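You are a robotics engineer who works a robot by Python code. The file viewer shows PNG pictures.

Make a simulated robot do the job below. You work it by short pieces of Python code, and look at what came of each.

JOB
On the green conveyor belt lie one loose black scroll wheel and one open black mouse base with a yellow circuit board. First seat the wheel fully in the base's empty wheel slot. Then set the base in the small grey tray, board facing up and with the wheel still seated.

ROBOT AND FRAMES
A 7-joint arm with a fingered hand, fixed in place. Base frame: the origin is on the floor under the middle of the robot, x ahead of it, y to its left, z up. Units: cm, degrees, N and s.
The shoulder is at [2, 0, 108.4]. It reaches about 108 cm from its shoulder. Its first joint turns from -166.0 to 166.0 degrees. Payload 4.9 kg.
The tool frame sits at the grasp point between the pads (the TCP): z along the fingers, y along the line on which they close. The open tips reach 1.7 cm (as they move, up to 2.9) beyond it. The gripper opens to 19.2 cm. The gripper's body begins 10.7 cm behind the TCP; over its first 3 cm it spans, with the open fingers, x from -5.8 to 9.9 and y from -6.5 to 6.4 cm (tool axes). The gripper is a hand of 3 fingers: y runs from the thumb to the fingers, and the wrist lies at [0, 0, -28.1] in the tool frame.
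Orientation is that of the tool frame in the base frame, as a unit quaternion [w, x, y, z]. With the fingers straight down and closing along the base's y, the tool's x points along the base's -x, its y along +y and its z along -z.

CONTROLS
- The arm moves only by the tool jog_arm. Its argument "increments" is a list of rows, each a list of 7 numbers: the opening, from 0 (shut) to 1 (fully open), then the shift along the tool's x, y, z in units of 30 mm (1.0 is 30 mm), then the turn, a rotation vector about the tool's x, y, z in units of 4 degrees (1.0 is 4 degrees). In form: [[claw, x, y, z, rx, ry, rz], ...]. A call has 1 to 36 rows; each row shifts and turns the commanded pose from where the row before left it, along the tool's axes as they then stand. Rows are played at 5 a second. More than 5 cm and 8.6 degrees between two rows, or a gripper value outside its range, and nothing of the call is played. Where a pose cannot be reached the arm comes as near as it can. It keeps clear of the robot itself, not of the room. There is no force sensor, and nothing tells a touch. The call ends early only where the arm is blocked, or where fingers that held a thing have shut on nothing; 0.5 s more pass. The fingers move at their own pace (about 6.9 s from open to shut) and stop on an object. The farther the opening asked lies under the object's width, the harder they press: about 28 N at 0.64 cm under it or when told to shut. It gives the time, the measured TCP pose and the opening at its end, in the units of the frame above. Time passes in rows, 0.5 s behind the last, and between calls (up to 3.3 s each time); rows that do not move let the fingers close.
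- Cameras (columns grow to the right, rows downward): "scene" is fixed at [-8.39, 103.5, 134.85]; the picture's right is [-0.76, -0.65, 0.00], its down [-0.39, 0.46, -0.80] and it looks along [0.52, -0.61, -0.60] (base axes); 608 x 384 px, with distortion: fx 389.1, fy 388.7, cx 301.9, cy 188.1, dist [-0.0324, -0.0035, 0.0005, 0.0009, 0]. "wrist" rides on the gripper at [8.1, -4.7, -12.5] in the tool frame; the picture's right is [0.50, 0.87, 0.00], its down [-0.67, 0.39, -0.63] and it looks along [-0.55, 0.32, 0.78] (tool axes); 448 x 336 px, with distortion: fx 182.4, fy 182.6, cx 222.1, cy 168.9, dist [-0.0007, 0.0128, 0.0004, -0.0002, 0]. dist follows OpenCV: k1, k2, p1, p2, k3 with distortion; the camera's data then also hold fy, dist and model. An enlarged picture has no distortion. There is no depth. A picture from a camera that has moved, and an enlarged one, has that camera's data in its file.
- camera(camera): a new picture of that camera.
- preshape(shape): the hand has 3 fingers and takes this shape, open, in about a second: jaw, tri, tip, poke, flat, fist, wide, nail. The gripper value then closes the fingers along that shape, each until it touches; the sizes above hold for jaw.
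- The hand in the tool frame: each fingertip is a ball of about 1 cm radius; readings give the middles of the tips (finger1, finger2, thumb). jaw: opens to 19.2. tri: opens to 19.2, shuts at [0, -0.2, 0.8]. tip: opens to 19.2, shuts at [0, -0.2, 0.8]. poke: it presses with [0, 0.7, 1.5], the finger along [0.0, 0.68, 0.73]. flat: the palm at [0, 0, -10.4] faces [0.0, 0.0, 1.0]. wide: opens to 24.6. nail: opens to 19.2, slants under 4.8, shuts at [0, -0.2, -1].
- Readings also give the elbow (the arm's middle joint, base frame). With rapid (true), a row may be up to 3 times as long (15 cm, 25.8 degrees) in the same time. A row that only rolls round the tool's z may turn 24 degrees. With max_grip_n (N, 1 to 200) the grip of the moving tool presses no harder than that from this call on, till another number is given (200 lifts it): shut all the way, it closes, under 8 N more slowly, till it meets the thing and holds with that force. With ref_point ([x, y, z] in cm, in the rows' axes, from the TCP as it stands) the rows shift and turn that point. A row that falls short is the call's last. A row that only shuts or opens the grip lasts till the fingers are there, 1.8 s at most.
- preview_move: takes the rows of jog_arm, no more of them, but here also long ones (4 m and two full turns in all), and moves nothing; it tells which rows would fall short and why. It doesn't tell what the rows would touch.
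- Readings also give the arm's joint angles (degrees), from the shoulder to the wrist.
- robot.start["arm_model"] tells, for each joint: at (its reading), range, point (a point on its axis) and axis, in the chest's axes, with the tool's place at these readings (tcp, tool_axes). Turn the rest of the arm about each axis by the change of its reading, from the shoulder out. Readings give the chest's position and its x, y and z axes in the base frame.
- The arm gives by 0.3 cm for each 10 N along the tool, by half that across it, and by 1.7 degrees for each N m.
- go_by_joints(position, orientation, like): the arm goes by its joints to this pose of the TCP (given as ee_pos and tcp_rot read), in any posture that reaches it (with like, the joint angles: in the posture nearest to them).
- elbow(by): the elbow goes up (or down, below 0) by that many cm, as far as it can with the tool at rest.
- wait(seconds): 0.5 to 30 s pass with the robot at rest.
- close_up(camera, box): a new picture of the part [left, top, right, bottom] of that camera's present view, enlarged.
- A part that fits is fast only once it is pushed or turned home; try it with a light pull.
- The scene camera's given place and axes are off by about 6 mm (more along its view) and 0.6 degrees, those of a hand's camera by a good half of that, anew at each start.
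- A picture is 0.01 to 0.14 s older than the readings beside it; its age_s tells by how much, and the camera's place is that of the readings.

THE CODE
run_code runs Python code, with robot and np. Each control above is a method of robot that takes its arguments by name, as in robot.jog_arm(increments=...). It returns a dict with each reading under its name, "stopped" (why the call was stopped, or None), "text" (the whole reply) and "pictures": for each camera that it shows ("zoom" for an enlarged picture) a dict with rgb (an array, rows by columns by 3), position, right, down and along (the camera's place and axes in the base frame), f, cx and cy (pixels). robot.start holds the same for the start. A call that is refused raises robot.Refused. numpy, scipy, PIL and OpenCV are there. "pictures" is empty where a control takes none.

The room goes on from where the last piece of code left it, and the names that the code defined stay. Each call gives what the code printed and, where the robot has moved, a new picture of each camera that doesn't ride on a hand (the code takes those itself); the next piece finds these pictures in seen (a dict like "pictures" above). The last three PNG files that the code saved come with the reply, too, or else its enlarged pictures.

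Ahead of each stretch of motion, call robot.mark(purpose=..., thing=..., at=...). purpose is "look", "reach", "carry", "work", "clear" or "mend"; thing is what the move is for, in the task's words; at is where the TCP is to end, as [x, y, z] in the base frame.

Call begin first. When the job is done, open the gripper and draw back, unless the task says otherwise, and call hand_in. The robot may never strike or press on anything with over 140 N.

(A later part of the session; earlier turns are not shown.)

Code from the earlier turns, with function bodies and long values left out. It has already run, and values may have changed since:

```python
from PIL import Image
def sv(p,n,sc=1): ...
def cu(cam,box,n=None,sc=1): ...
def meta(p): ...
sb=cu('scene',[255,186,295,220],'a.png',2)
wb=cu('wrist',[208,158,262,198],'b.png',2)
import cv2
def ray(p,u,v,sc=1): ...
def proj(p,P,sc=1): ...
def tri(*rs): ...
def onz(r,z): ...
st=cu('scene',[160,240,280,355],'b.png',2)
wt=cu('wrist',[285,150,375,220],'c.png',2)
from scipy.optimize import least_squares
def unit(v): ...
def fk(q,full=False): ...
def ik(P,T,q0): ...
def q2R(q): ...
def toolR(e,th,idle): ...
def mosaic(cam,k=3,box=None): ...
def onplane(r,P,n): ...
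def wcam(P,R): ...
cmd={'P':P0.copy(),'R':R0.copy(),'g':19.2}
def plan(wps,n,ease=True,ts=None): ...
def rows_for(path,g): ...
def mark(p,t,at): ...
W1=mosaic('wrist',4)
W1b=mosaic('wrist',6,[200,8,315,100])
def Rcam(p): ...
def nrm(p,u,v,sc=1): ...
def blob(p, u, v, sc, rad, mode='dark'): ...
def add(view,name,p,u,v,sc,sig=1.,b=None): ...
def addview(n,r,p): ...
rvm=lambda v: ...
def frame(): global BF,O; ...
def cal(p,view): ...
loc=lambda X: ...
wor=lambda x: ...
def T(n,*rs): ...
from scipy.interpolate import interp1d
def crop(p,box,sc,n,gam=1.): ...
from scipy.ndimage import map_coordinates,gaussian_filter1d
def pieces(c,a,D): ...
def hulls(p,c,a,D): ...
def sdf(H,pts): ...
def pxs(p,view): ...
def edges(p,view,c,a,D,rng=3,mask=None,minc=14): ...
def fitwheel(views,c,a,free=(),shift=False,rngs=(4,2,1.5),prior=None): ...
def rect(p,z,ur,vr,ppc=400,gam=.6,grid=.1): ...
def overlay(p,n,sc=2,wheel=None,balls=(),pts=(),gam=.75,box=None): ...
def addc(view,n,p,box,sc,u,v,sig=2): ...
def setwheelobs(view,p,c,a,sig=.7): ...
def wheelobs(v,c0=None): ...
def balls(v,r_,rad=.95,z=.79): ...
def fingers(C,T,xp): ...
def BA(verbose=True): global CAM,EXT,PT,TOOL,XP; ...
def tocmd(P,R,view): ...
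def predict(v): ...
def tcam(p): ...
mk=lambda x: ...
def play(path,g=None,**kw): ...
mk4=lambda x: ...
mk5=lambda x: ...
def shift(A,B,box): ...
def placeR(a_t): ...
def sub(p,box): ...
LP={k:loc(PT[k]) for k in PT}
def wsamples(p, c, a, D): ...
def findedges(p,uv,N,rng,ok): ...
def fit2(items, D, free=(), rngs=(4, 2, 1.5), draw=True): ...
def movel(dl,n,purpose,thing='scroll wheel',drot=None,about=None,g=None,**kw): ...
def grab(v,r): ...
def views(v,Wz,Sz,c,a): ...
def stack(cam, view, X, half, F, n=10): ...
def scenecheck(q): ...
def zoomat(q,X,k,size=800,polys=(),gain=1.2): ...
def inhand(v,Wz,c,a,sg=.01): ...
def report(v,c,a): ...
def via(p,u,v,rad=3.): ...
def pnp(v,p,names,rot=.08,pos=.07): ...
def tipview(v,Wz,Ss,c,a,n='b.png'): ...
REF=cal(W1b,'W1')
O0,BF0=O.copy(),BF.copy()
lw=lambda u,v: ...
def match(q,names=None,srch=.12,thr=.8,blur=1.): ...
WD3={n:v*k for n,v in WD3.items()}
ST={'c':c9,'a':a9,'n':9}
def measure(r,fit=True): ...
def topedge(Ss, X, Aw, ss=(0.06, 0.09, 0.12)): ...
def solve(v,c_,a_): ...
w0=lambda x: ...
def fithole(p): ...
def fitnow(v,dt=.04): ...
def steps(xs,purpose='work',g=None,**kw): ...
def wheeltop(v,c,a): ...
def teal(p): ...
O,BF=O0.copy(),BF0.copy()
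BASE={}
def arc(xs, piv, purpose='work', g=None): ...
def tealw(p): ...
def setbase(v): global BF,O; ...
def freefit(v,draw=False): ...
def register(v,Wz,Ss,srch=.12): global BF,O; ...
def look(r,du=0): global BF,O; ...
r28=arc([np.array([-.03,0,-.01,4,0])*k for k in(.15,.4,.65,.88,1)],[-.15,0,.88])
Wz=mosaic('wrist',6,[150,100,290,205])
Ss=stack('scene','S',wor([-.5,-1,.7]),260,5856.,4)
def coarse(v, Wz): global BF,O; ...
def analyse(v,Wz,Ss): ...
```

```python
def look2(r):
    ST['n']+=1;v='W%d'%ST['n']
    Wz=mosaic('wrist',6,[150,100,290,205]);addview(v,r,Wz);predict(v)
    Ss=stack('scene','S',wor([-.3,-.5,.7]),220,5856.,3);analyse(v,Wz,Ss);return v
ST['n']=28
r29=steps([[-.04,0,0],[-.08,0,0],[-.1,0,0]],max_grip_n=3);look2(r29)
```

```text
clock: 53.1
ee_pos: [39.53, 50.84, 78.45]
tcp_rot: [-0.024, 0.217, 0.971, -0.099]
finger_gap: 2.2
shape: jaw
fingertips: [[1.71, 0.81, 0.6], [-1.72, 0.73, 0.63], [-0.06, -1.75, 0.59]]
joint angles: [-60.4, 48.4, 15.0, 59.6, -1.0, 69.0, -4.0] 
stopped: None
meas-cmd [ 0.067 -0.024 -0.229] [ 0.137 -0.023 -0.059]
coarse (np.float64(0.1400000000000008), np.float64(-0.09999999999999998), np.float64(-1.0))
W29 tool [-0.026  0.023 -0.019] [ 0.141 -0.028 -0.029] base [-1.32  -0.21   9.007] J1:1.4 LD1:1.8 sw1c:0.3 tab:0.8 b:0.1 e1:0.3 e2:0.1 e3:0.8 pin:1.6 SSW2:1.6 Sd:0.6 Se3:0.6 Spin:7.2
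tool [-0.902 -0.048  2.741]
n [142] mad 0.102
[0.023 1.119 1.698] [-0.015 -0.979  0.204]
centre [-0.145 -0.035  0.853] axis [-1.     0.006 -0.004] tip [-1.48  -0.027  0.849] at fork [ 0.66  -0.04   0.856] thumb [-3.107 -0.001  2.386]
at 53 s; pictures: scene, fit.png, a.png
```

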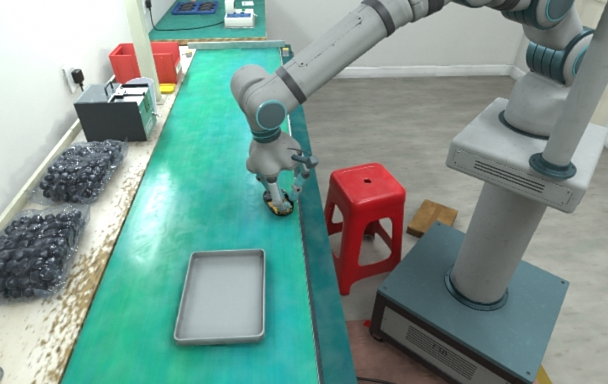

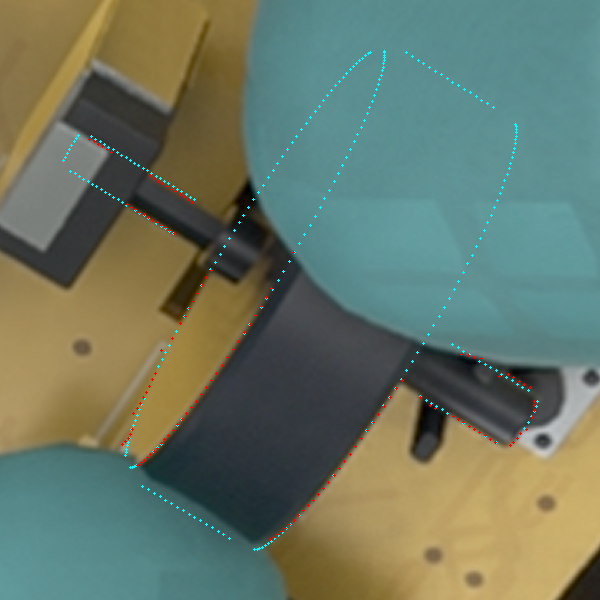

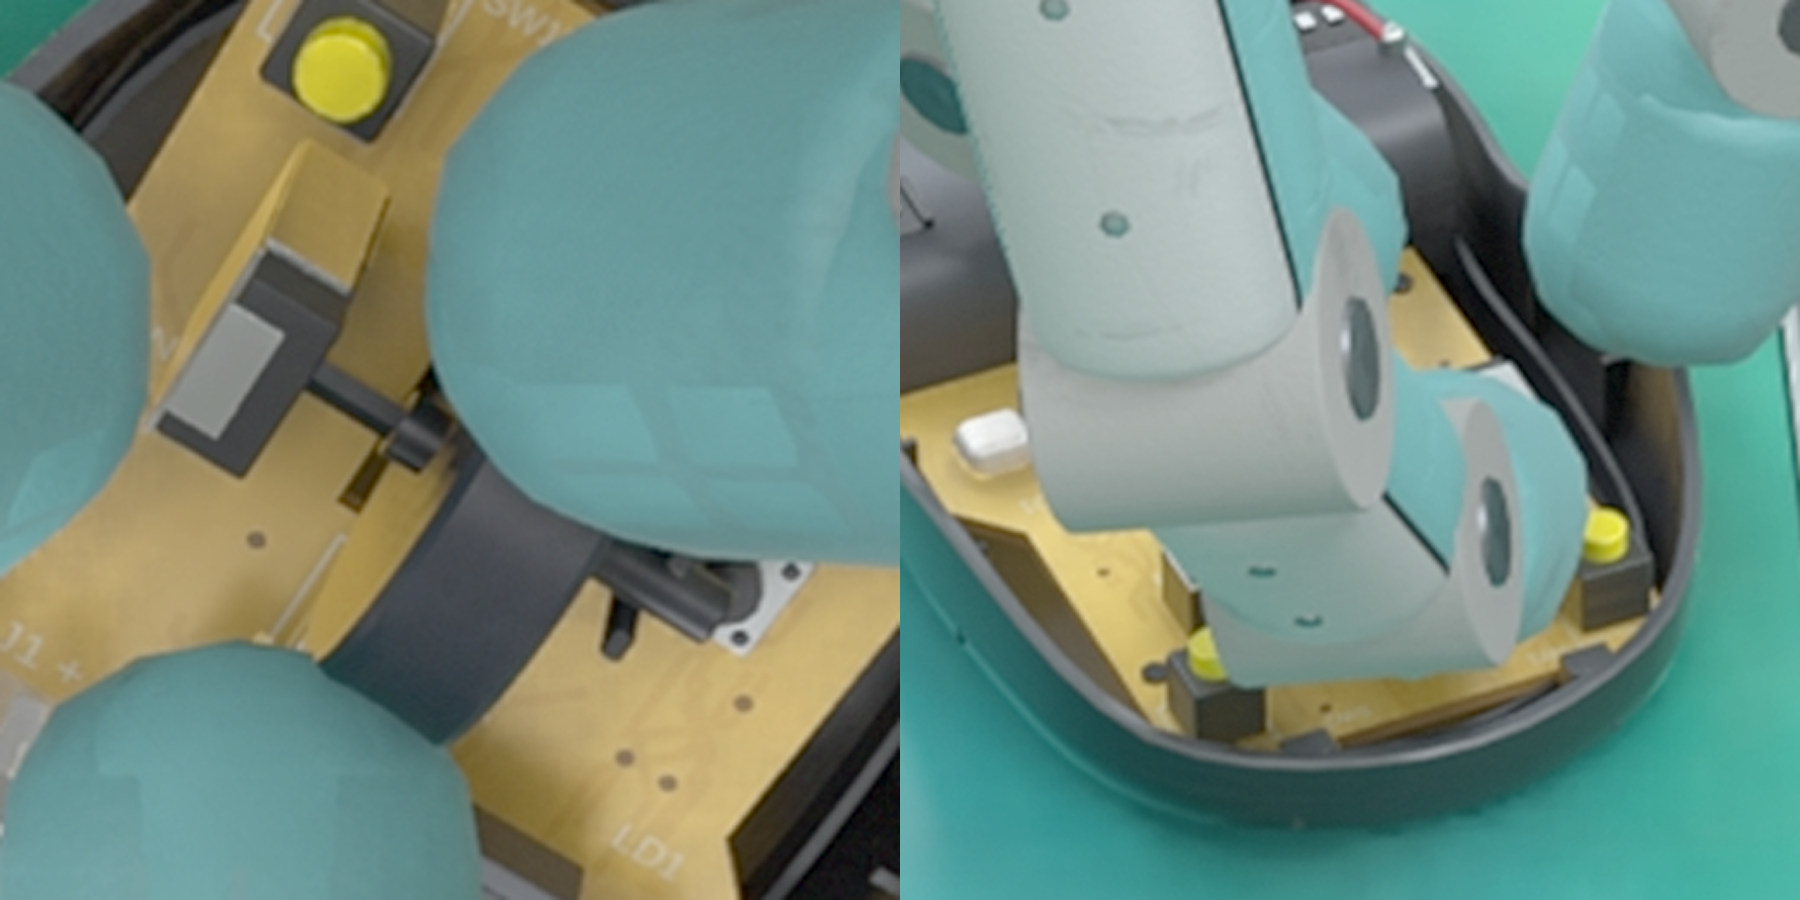

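```python
r30=steps([[-.08,0,0],[-.18,0,0],[-.22,0,0],[-.22,0,.1],[-.1,0,.7],[0,0,1.4],[.05,0,1.7]],'clear',g=[1.6,3.6,3.6,3.6,3.6,5,6])
ST['n']=30;W30=mosaic('wrist',6,[150,80,290,200]);addview('W30',r30,W30);predict('W30')
S30=stack('scene','S',wor([-.3,-1.5,.7]),280,5856.,6);coarse('W30',W30);register('W30',W30,S30);BASE['W30']=(O.copy(),BF.copy())
wl=(wor([-.14,0,.86]),-BF[:,0])
q=cal(W30,'W30');o=proj(q,wl[0])[0].astype(int)
overlay(sub(q,[o[0]-150,o[1]-130,o[0]+150,o[1]+130]),'a.png',4,wl,gam=.6);overlay(S30,'b.png',2.5,None,gam=.6)
```

```text
clock: 55.0
ee_pos: [39.72, 50.72, 79.98]
tcp_rot: [-0.024, 0.217, 0.971, -0.099]
finger_gap: 6.03
shape: jaw
fingertips: [[3.48, 1.96, 0.75], [-3.41, 2.01, 0.81], [-0.07, -3.94, 0.71]]
joint angles: [-60.3, 47.4, 14.5, 59.7, -1.0, 70.4, -4.0] 
stopped: None
meas-cmd [ 0.236 -0.19  -0.399] [ 0.137 -0.023 -0.059]
coarse (np.float64(-0.0699999999999994), np.float64(-0.09999999999999998), np.float64(0.0))
W30 tool [0.049 0.087 0.097] [0.071 0.021 0.047] base [-1.308 -0.224  9.088] SW1:1.0 J1:0.4 pm:0.5 LD1:1.2 sw1c:0.7 tab:0.5 SW2:1.3 a3:0.3 a4:0.4 b:0.3 c:0.8 d:1.0 e1:0.3 e2:0.2 e3:0.7 pin:0.4 SSW1:2.8 SLD1:0.9 Stab:1.4 SSW2:2.1 Sc:0.6 Se2:1.3 Se3:1.4 Spin:4.3
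at 55 s; pictures: scene, a.png, b.png
```

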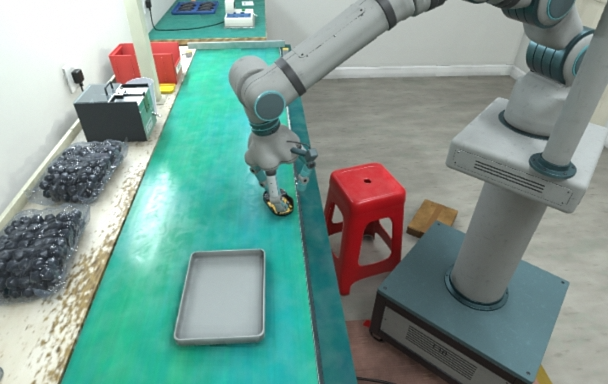

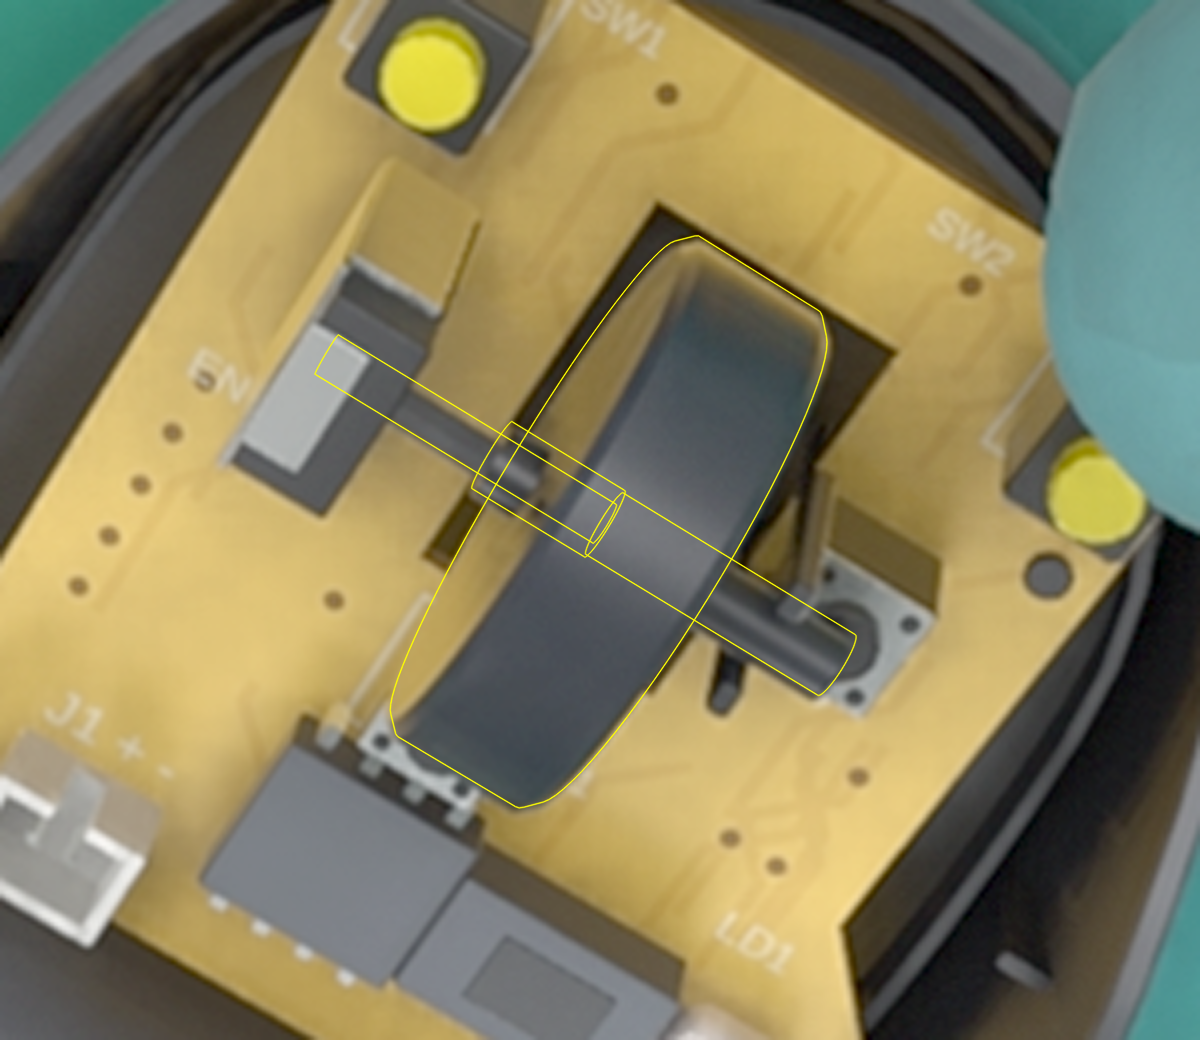

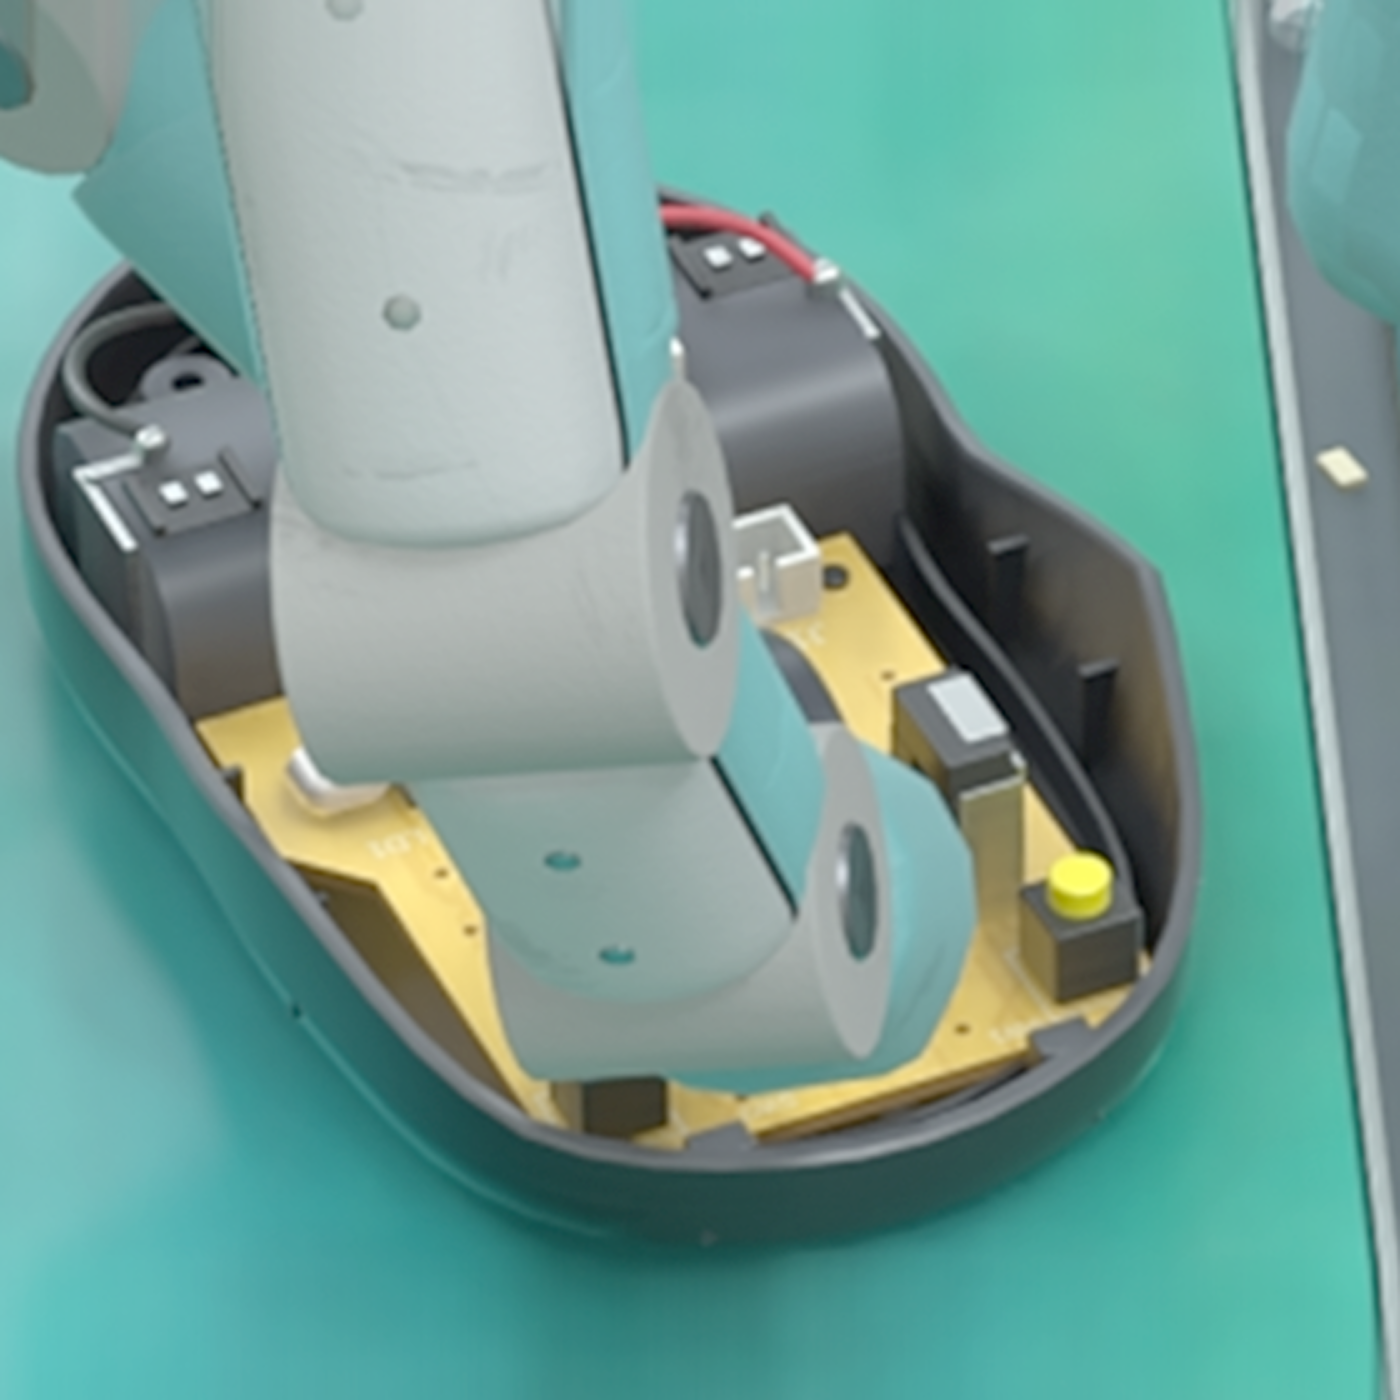

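```python
def fitseat(v,Wz):
    p=cal(Wz,v);c,a=wor([-.13,0,.86]),-BF[:,0];D=dict(WD3);
    for rng in(4,2,1.5):
        X,Tn,ids=wsamples(p,c,a,D);uv=proj(p,X);t=proj(p,X+.001*Tn)-uv;t/=np.linalg.norm(t,axis=1)[:,None];N=np.c_[t[:,1],-t[:,0]]
        e_,ok=findedges(p,uv,N,rng,np.array([loc(x)[0]>-1.03 for x in X]))
        un=lambda x:(c+x[:3],unit(a+BF@[0,x[3],x[4]]))
        r=least_squares(lambda x:(((proj(p,wsamples(p,*un(x),D)[0])-e_)*N).sum(1))[ok],np.zeros(5),loss='cauchy',f_scale=.35);c,a=un(r.x)
    d=unit(c-p['position']);print('seat',loc(c),BF.T@a,'at z .85:',loc(c+d*(.85-loc(c)[2])/d[2]),ok.sum(),np.median(abs(r.fun)))
fitseat('W30',W30)
l0=lambda X:BF0.T@(X-O0)
Wb=cal(W1b,'W1');Wb0=cal(wb,'W0');Sb=cal(sb,'S')
rimW=[(640,143),(520,217),(430,248),(340,283),(250,335),(175,410),(120,495),(85,590),(77,690),(95,780),(140,865),(205,942),(285,997),(370,1020),(460,1022),(550,1005),(640,980),(730,972),(810,970),(890,955),(990,890),(1080,830),(1160,755),(1215,685)]
def dense(P): P=np.array(P,float);return interp1d(np.arange(len(P)),P,axis=0,kind='quadratic')(np.linspace(0,len(P)-1,700))
rim0=dense([(600,178),(560,187),(510,205),(460,223),(400,238),(340,254),(280,272),(225,298),(180,330),(150,370),(140,410),(150,452),(178,485),(220,508),(270,523),(330,526),(400,515),(450,497),(490,486),(550,482),(611,475),(650,435),(690,390),(720,340),(733,290)])
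rimS=dense([(926,345),(890,295),(855,260),(835,215),(805,165),(760,115),(700,80),(630,58),(555,50),(480,58),(410,85),(350,125),(308,175),(290,230),(296,285),(320,340),(338,390),(350,440),(385,500),(430,570),(480,625),(540,660),(620,674)])
RIM=[]
for w_ in rimW:
    o=[]
    for cam_,rs_ in((Wb0,rim0),(Sb,rimS)):
        b=min((tri(ray(Wb,*w_,2),ray(cam_,*x,2)) for x in rs_),key=lambda t:t[1][0]+(abs(l0(t[0])[2]-.6)>.8));o.append((l0(b[0]),b[1][0]))
    print(w_,*o)
St=cal(st,'S');Wt=cal(wt,'W0')
for a_,b_ in(((897,64),(152,265)),((432,85),(140,575))): print(tri(ray(St,*a_,2),ray(Wt,*b_,2)))
print(tri(ray(St,897,64,2),ray(cal(W1,'W1'),1775,372)))
```

```text
seat [-0.151  0.022  0.969] [-1.     0.008 -0.011] at z .85: [-0.133 -0.033  0.85 ] 238 0.16357433677389602
(640, 143) (array([-3.189, -2.116,  0.897]), 0.007) (array([-3.199, -2.122,  0.777]), 0.0)
(520, 217) (array([-3.041, -3.149,  0.561]), 0.008) (array([-3.041, -3.142,  0.554]), 0.001)
(430, 248) (array([-3.057, -3.896,  0.485]), 0.006) (array([-3.063, -3.912,  0.433]), 0.0)
(340, 283) (array([-3.045, -4.681,  0.489]), 0.001) (array([-3.057, -4.707,  0.364]), 0.001)
(250, 335) (array([-2.92 , -5.515,  0.512]), 0.005) (array([-2.93 , -5.546,  0.369]), 0.001)
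(175, 410) (array([-2.602, -6.306,  0.454]), 0.006) (array([-2.596, -6.302,  0.494]), 0.004)
(120, 495) (array([-2.147, -6.982,  0.453]), 0.002) (array([-2.15 , -6.977,  0.471]), 0.003)
(85, 590) (array([-1.546, -7.517,  0.485]), 0.0) (array([-1.548, -7.523,  0.467]), 0.001)
(77, 690) (array([-0.813, -7.826,  0.537]), 0.0) (array([-0.814, -7.841,  0.493]), 0.002)
(95, 780) (array([-0.069, -7.833,  0.69 ]), 0.001) (array([-0.068, -7.888,  0.535]), 0.005)
(140, 865) (array([ 0.73 , -7.649,  0.625]), 0.004) (array([ 0.738, -7.676,  0.54 ]), 0.0)
(205, 942) (array([ 1.539, -7.242,  0.534]), 0.002) (array([ 1.543, -7.253,  0.492]), 0.001)
(285, 997) (array([ 2.2  , -6.59 ,  0.511]), 0.005) (array([ 2.221, -6.638,  0.37 ]), 0.0)
(370, 1020) (array([ 2.586, -5.814,  0.513]), 0.001) (array([ 2.583, -5.811,  0.525]), 0.001)
(460, 1022) (array([ 2.787, -4.955,  0.535]), 0.007) (array([ 2.799, -4.961,  0.476]), 0.0)
(550, 1005) (array([ 2.824, -4.067,  0.534]), 0.002) (array([ 2.824, -4.071,  0.519]), 0.002)
(640, 980) (array([ 2.778, -3.193,  0.597]), 0.0) (array([ 2.783, -3.198,  0.564]), 0.0)
(730, 972) (array([ 2.852, -2.36 ,  0.792]), 0.004) (array([ 2.843, -2.348,  0.861]), 0.002)
(810, 970) (array([ 2.953, -1.647,  0.988]), 0.006) (array([ 2.928, -1.63 ,  1.135]), 0.0)
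(890, 955) (array([ 2.942, -0.946,  1.19 ]), 0.006) (array([ 2.954, -0.944,  1.141]), 0.001)
(990, 890) (array([ 2.662, -0.075,  0.886]), 0.004) (array([ 2.683, -0.08 ,  0.753]), 0.0)
(1080, 830) (array([2.411, 0.687, 0.552]), 0.004) (array([2.422, 0.686, 0.471]), 0.001)
(1160, 755) (array([2.015, 1.356, 0.307]), 0.003) (array([2.023, 1.363, 0.229]), 0.003)
(1215, 685) (array([ 1.633,  1.832, -0.026]), 0.002) (array([1.611, 1.815, 0.166]), 0.001)
(array([32.717, 65.187, 77.211]), [0.026, 0.026])
(array([43.017, 75.058, 77.096]), [0.057, 0.057])
(array([32.971, 65.228, 77.13 ]), [0.188, 0.188])
at 55 s; pictures: none, as the robot has not moved
```

```python
Rb=toolR(-BF[:,0],0,'thumb');Pb=wor([.75,-2.78,1.33])
off=np.array([-.13,.07,.27]);print(cmd['P']-TOOL['W30'][0])
path=plan([(wor([.55,-2.4,4.0])+off,Rb),(wor([.75,-2.78,2.7])+off,Rb),(Pb+off,Rb)],13,ts=np.array([0,.55,.78,1]))
print(np.array([loc(p-off) for p,_ in path]))
mark('reach','mouse base',Pb)
r31=play(path,9.4)
W31=mosaic('wrist',4,[100,60,350,230]);addview('W31',r31,W31);predict('W31')
S31=stack('scene','S',wor([-.3,-2.5,.7]),300,3500.,3);register('W31',W31,S31);print(loc(TOOL['W31'][0]))
overlay(cal(W31,'W31'),'a.png',1.5,None,balls('W31',5.7));sv(cu('scene',[235,160,330,230]),'b.png',2)
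```

```text
[-0.166  0.012  0.255]
[[-0.775 -0.227  4.401]
 [-0.587 -0.53   4.464]
 [-0.312 -0.972  4.533]
 [-0.053 -1.39   4.55 ]
 [ 0.181 -1.774  4.487]
 [ 0.382 -2.11   4.319]
 [ 0.543 -2.388  4.019]
 [ 0.657 -2.597  3.574]
 [ 0.727 -2.734  3.032]
 [ 0.759 -2.799  2.46 ]
 [ 0.762 -2.804  1.893]
 [ 0.755 -2.79   1.518]
 [ 0.75  -2.78   1.33 ]]
clock: 57.8
ee_pos: [42.74, 51.15, 77.05]
tcp_rot: [0.0, 0.209, 0.978, 0.001]
finger_gap: 9.42
shape: jaw
fingertips: [[4.86, 2.9, 0.84], [-4.99, 2.85, 0.8], [0.06, -5.58, 0.68]]
joint angles: [-57.7, 41.6, 19.3, 66.7, -0.1, 52.7, -8.1] 
stopped: None
meas-cmd [ 0.128 -0.142 -0.291] [ 0.112 -0.024 -0.179]
W31 tool [-0.045 -0.     0.064] [ 0.053  0.028 -0.009] base [-1.313 -0.233  8.899] SW1:0.6 J1:0.7 pm:0.5 LD1:1.0 sw1c:0.2 tab:0.4 SW2:0.3 a3:0.4 a4:0.3 b:0.3 c:0.9 d:0.4 e1:0.2 e2:0.4 e3:0.8 pin:0.7 SSW1:2.2 Stab:1.9 SSW2:1.8 Sc:0.3 Sd:0.3 Spin:0.9
[ 0.658 -2.816  1.394]
at 58 s; pictures: scene, a.png, b.png
```

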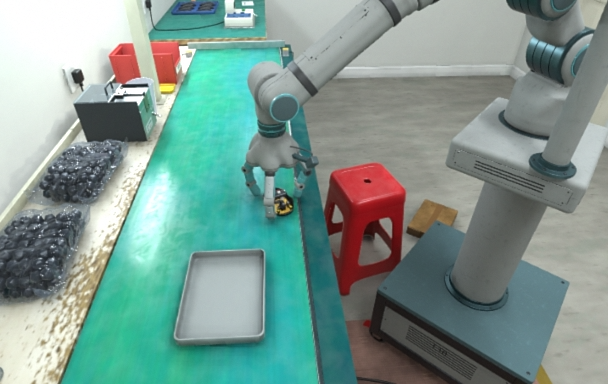

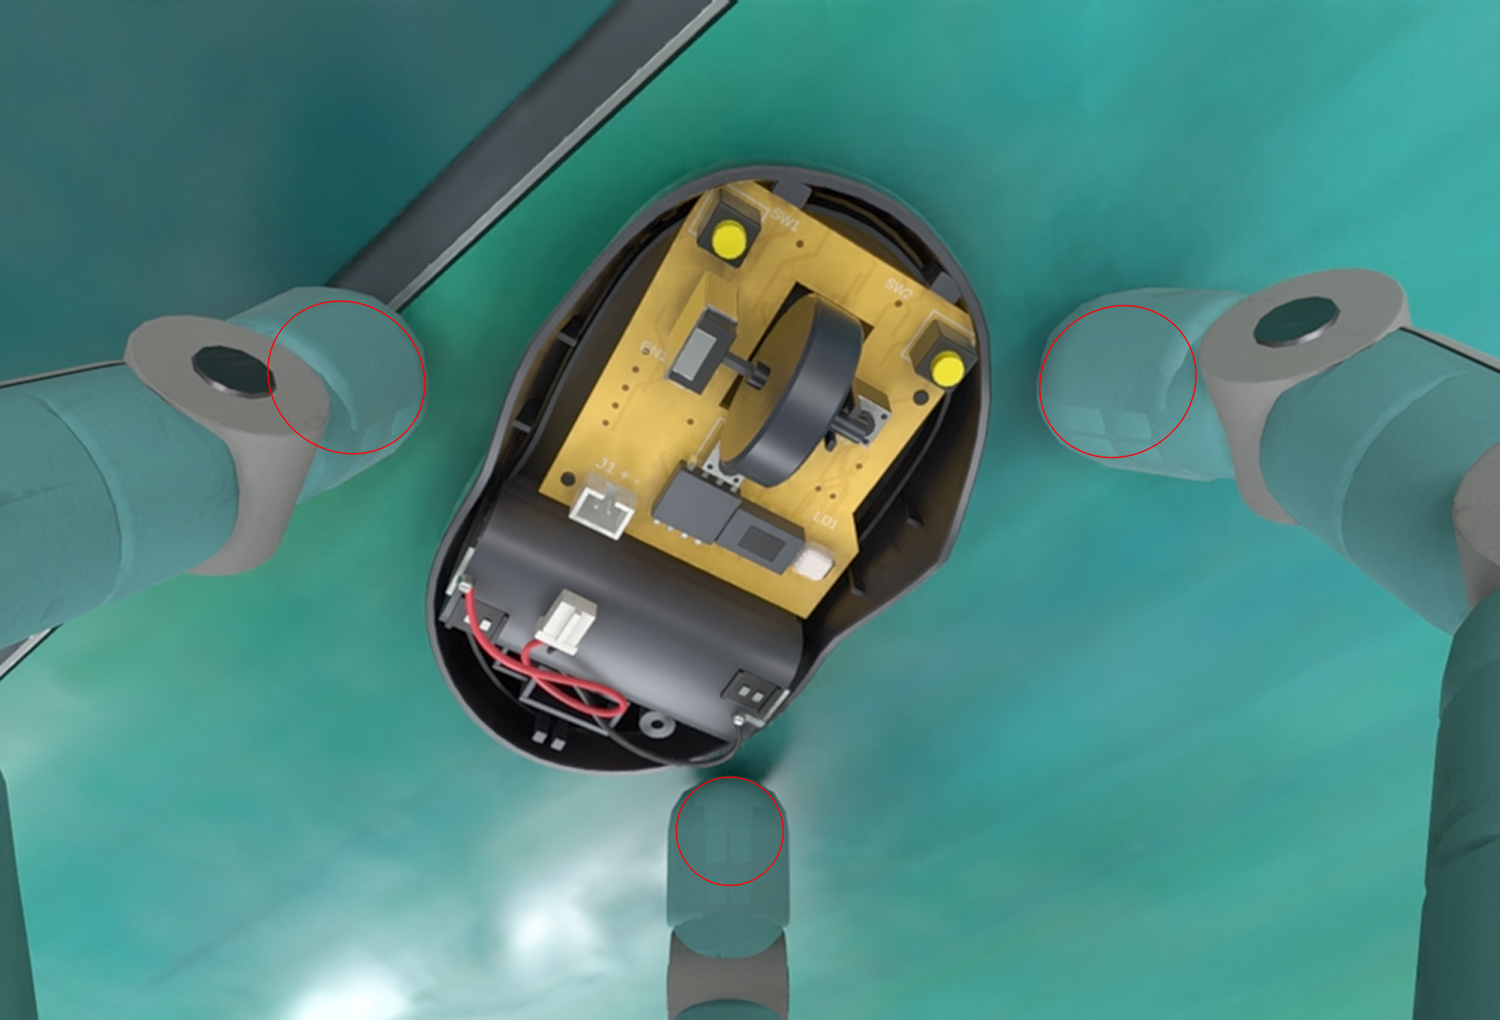

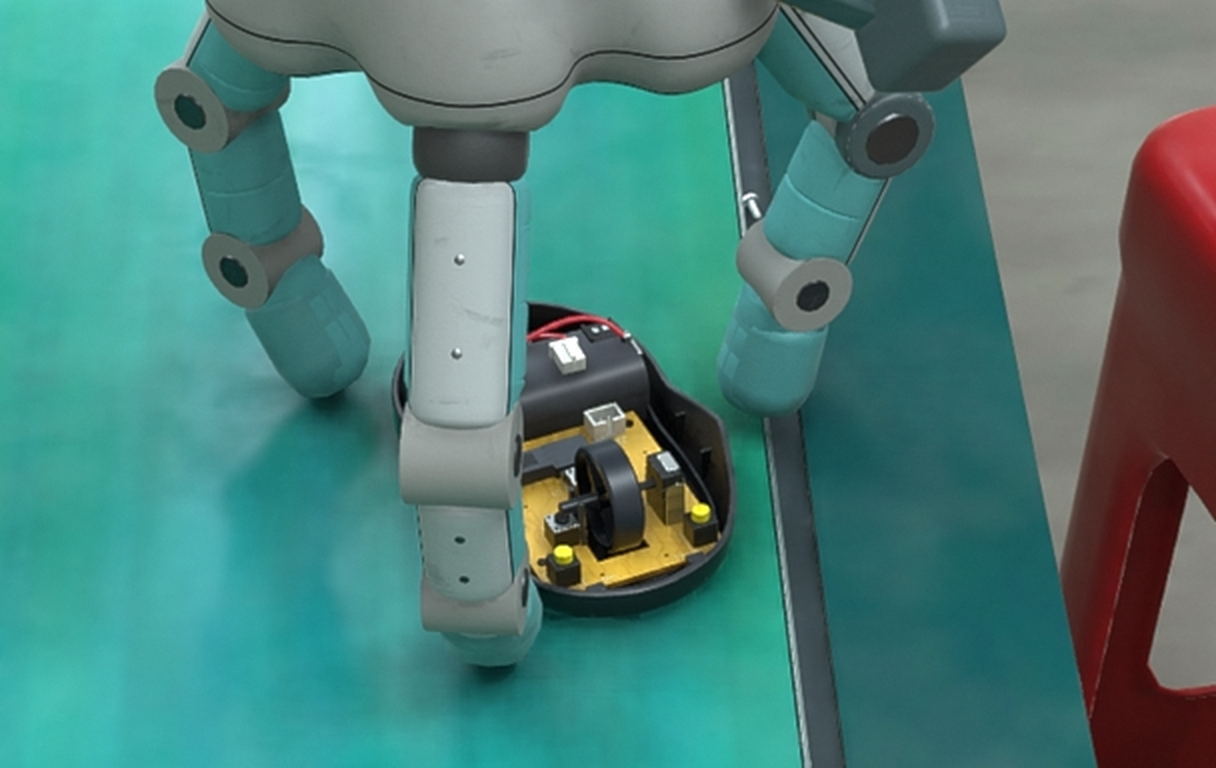

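```python
print(cmd, O, BF, off)
for uv in [(315,655),(893,622)]:
    print(onz(ray(St,uv[0],uv[1],2),77.15))
sv(St,'St.png',2)
S0=cu('scene',[120,160,320,370],'s0.png',2)
w=robot.camera(camera='wrist')
sv(w['pictures']['wrist'],'w0.png',2)
print(w['text'])
```

```text
{'P': array([42.612, 51.292, 77.341]), 'R': array([[-0.914,  0.406,  0.   ],
       [ 0.406,  0.914,  0.   ],
       [ 0.   ,  0.   , -1.   ]]), 'g': 9.4} [39.903 51.655 75.741] [[ 0.409 -0.913  0.   ]
 [ 0.913  0.409  0.   ]
 [ 0.     0.     1.   ]] [-0.13  0.07  0.27]
[29.598 88.824 77.15 ]
[19.321 78.889 77.15 ]
taken
at 58 s; pictures: St.png, s0.png, w0.png
```

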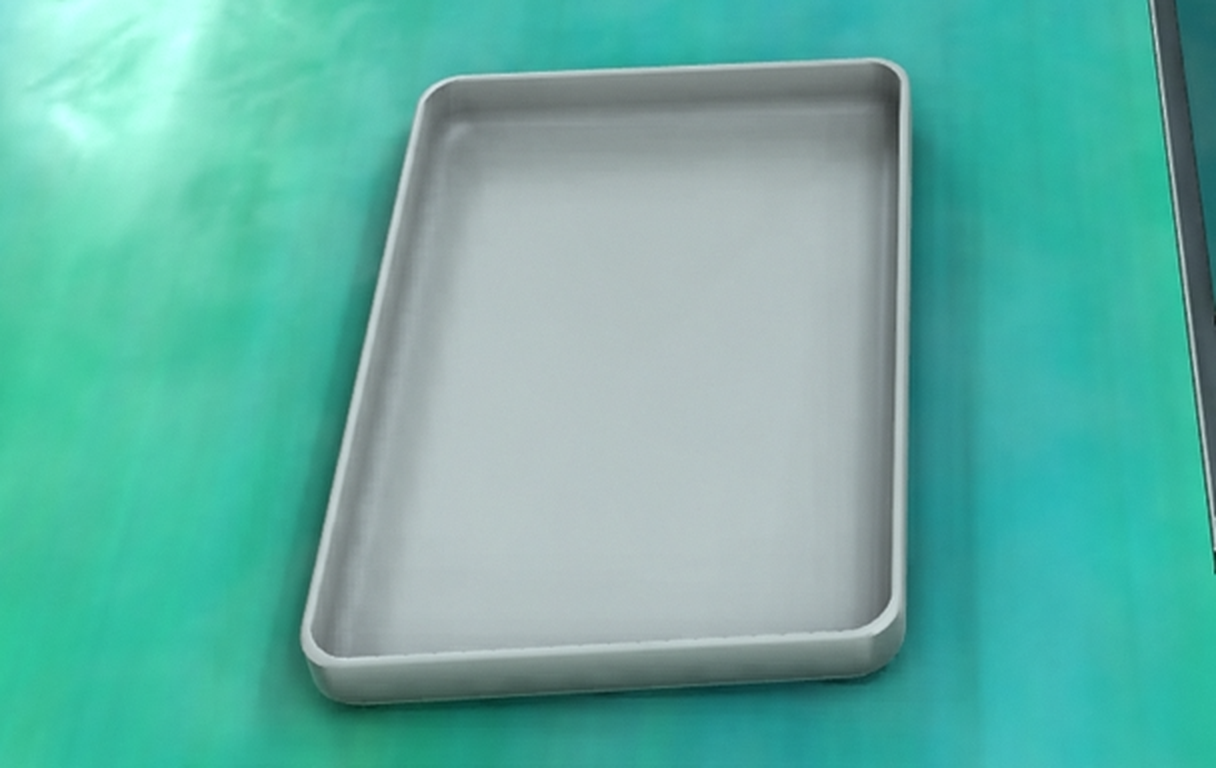

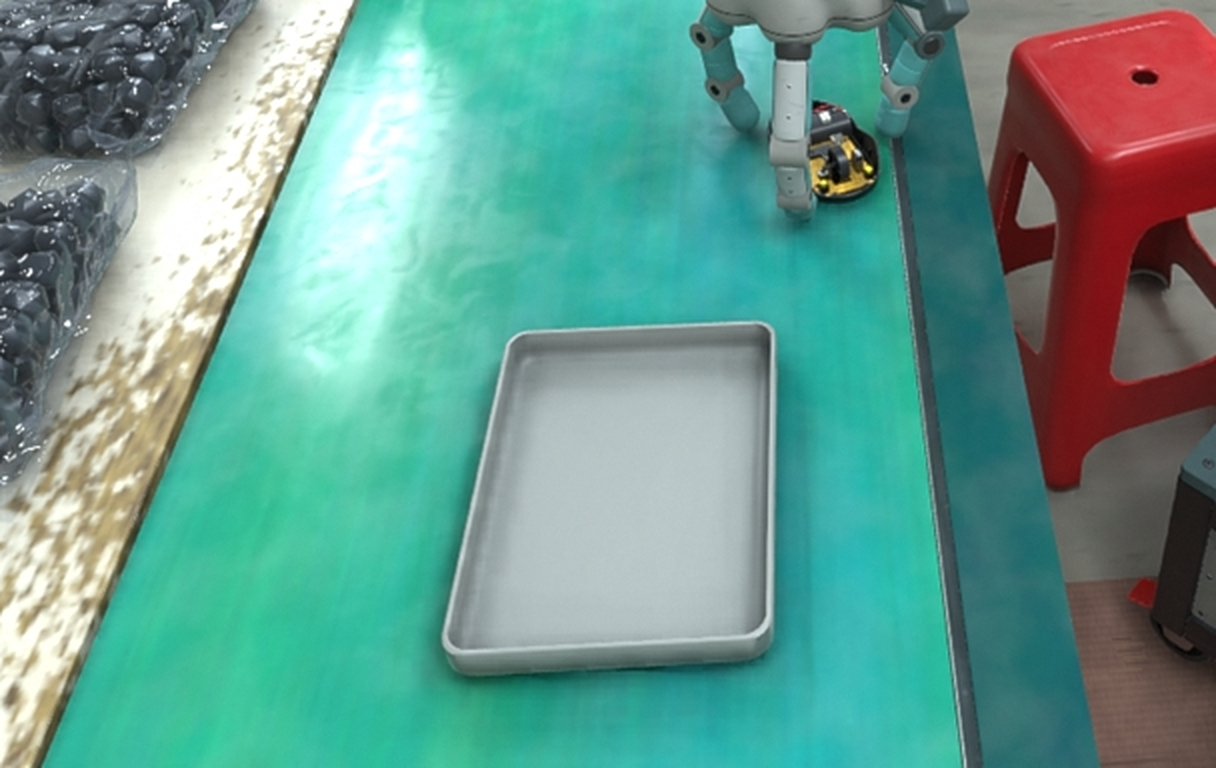

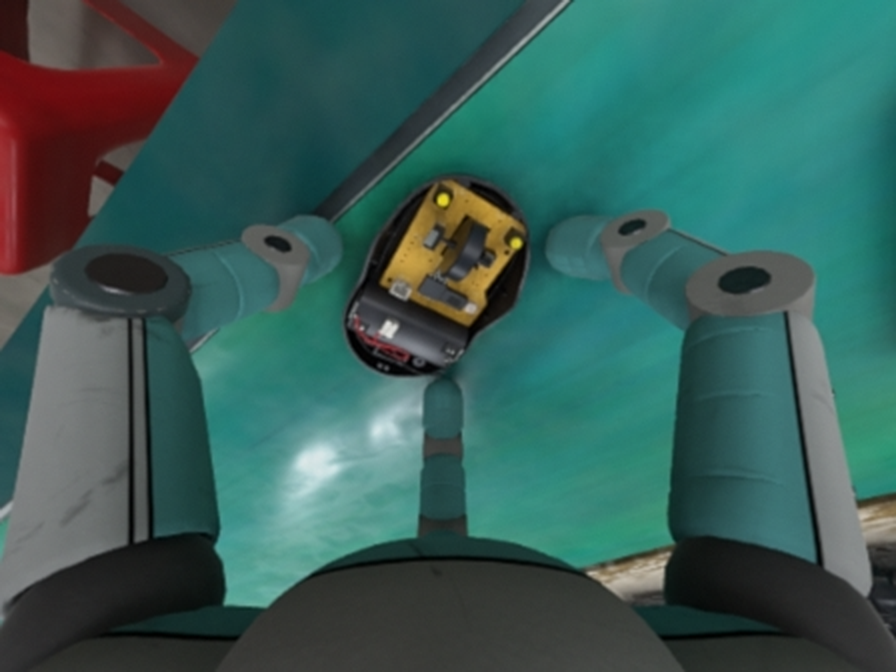

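```python
Pg=cmd['P']+BF@[.08,0,-.08]
mark('reach','mouse base',Pg-off)
r=play([(Pg,cmd['R'])]*6,6.8,max_grip_n=6)
W32=mosaic('wrist',4,[100,60,350,230]);sv(W32,'w32.png')
S32=cu('scene',[215,150,295,215],'s32.png',2)
```

```text
clock: 59.2
ee_pos: [42.78, 51.2, 76.9]
tcp_rot: [0.0, 0.209, 0.978, 0.001]
finger_gap: 7.33
shape: jaw
fingertips: [[3.98, 2.32, 0.73], [-3.79, 2.31, 0.77], [-0.04, -4.71, 0.81]]
joint angles: [-57.7, 41.8, 19.3, 66.6, -0.1, 52.6, -8.1] 
stopped: None
meas-cmd [ 0.135 -0.165 -0.361] [ 0.112 -0.024 -0.179]
at 59 s; pictures: scene, w32.png, s32.png
```

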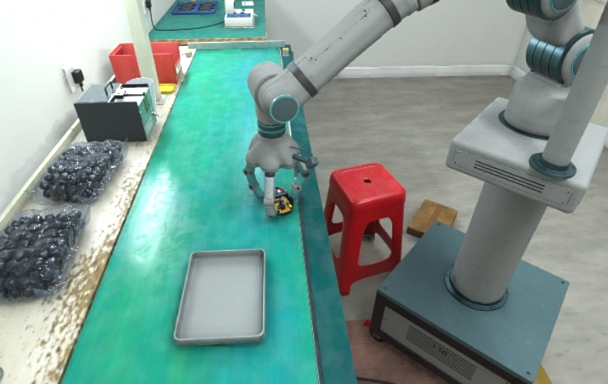

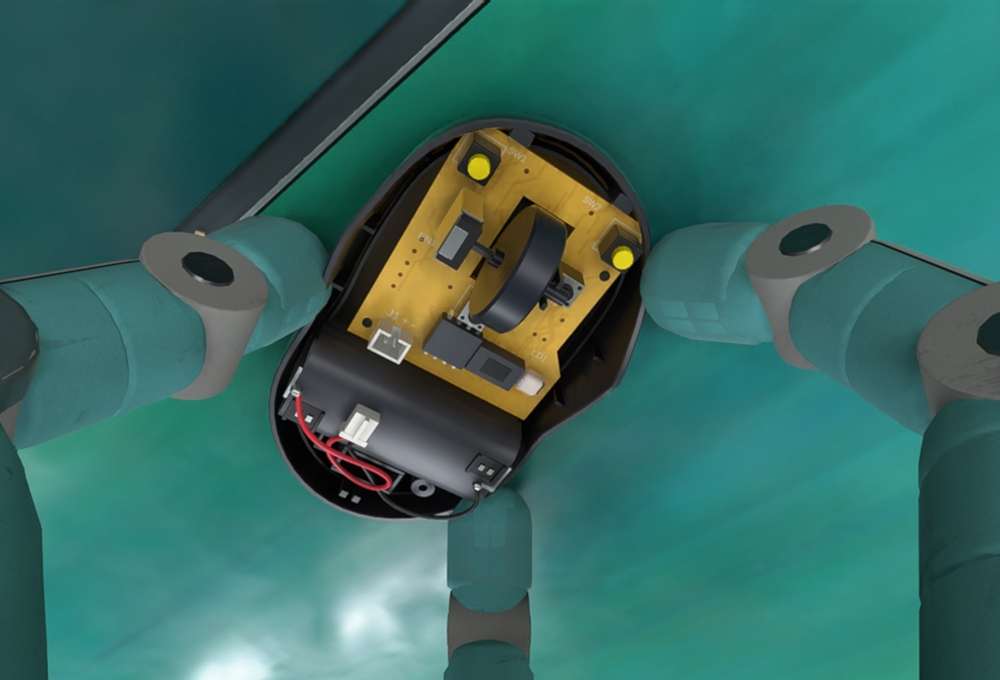

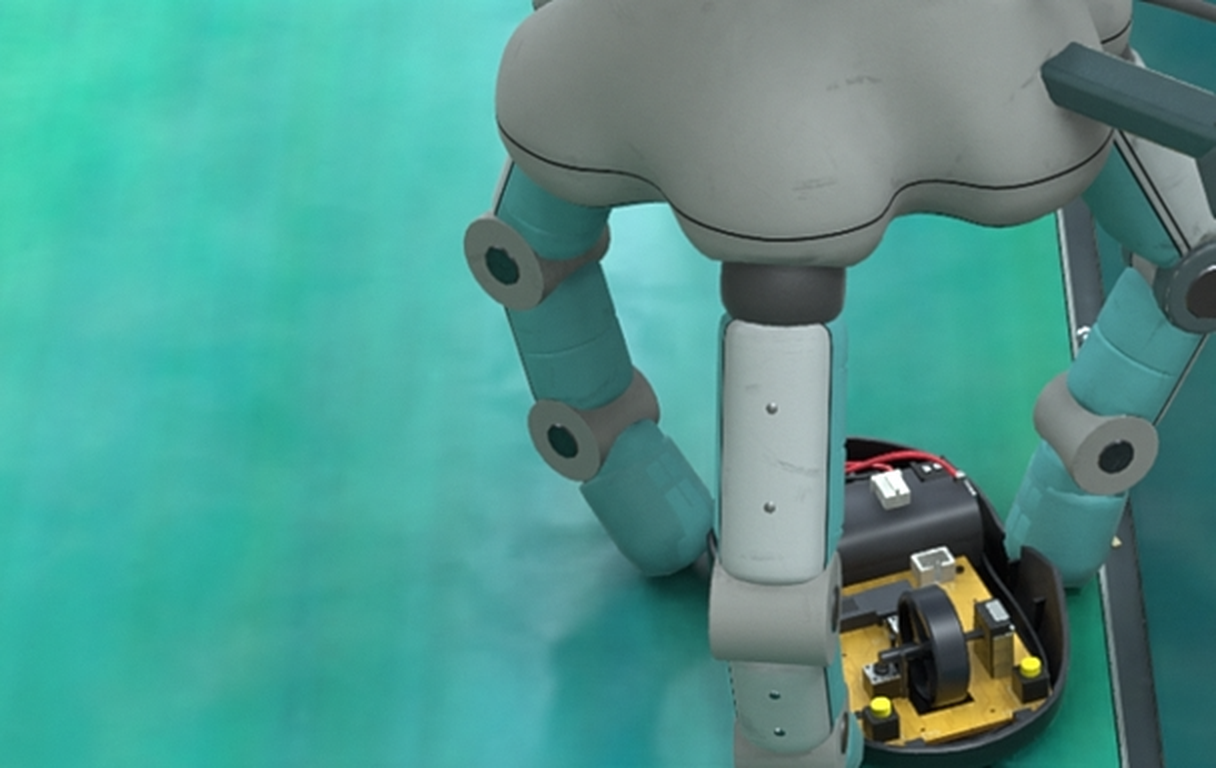

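```python
sv(W31,'w31.png')
W33=mosaic('wrist',4,[100,60,350,230]);sv(W33,'w33.png')
S33=cu('scene',[235,165,325,225],'s33.png',2)
```

```text
at 59 s; pictures: w31.png, w33.png, s33.png
```

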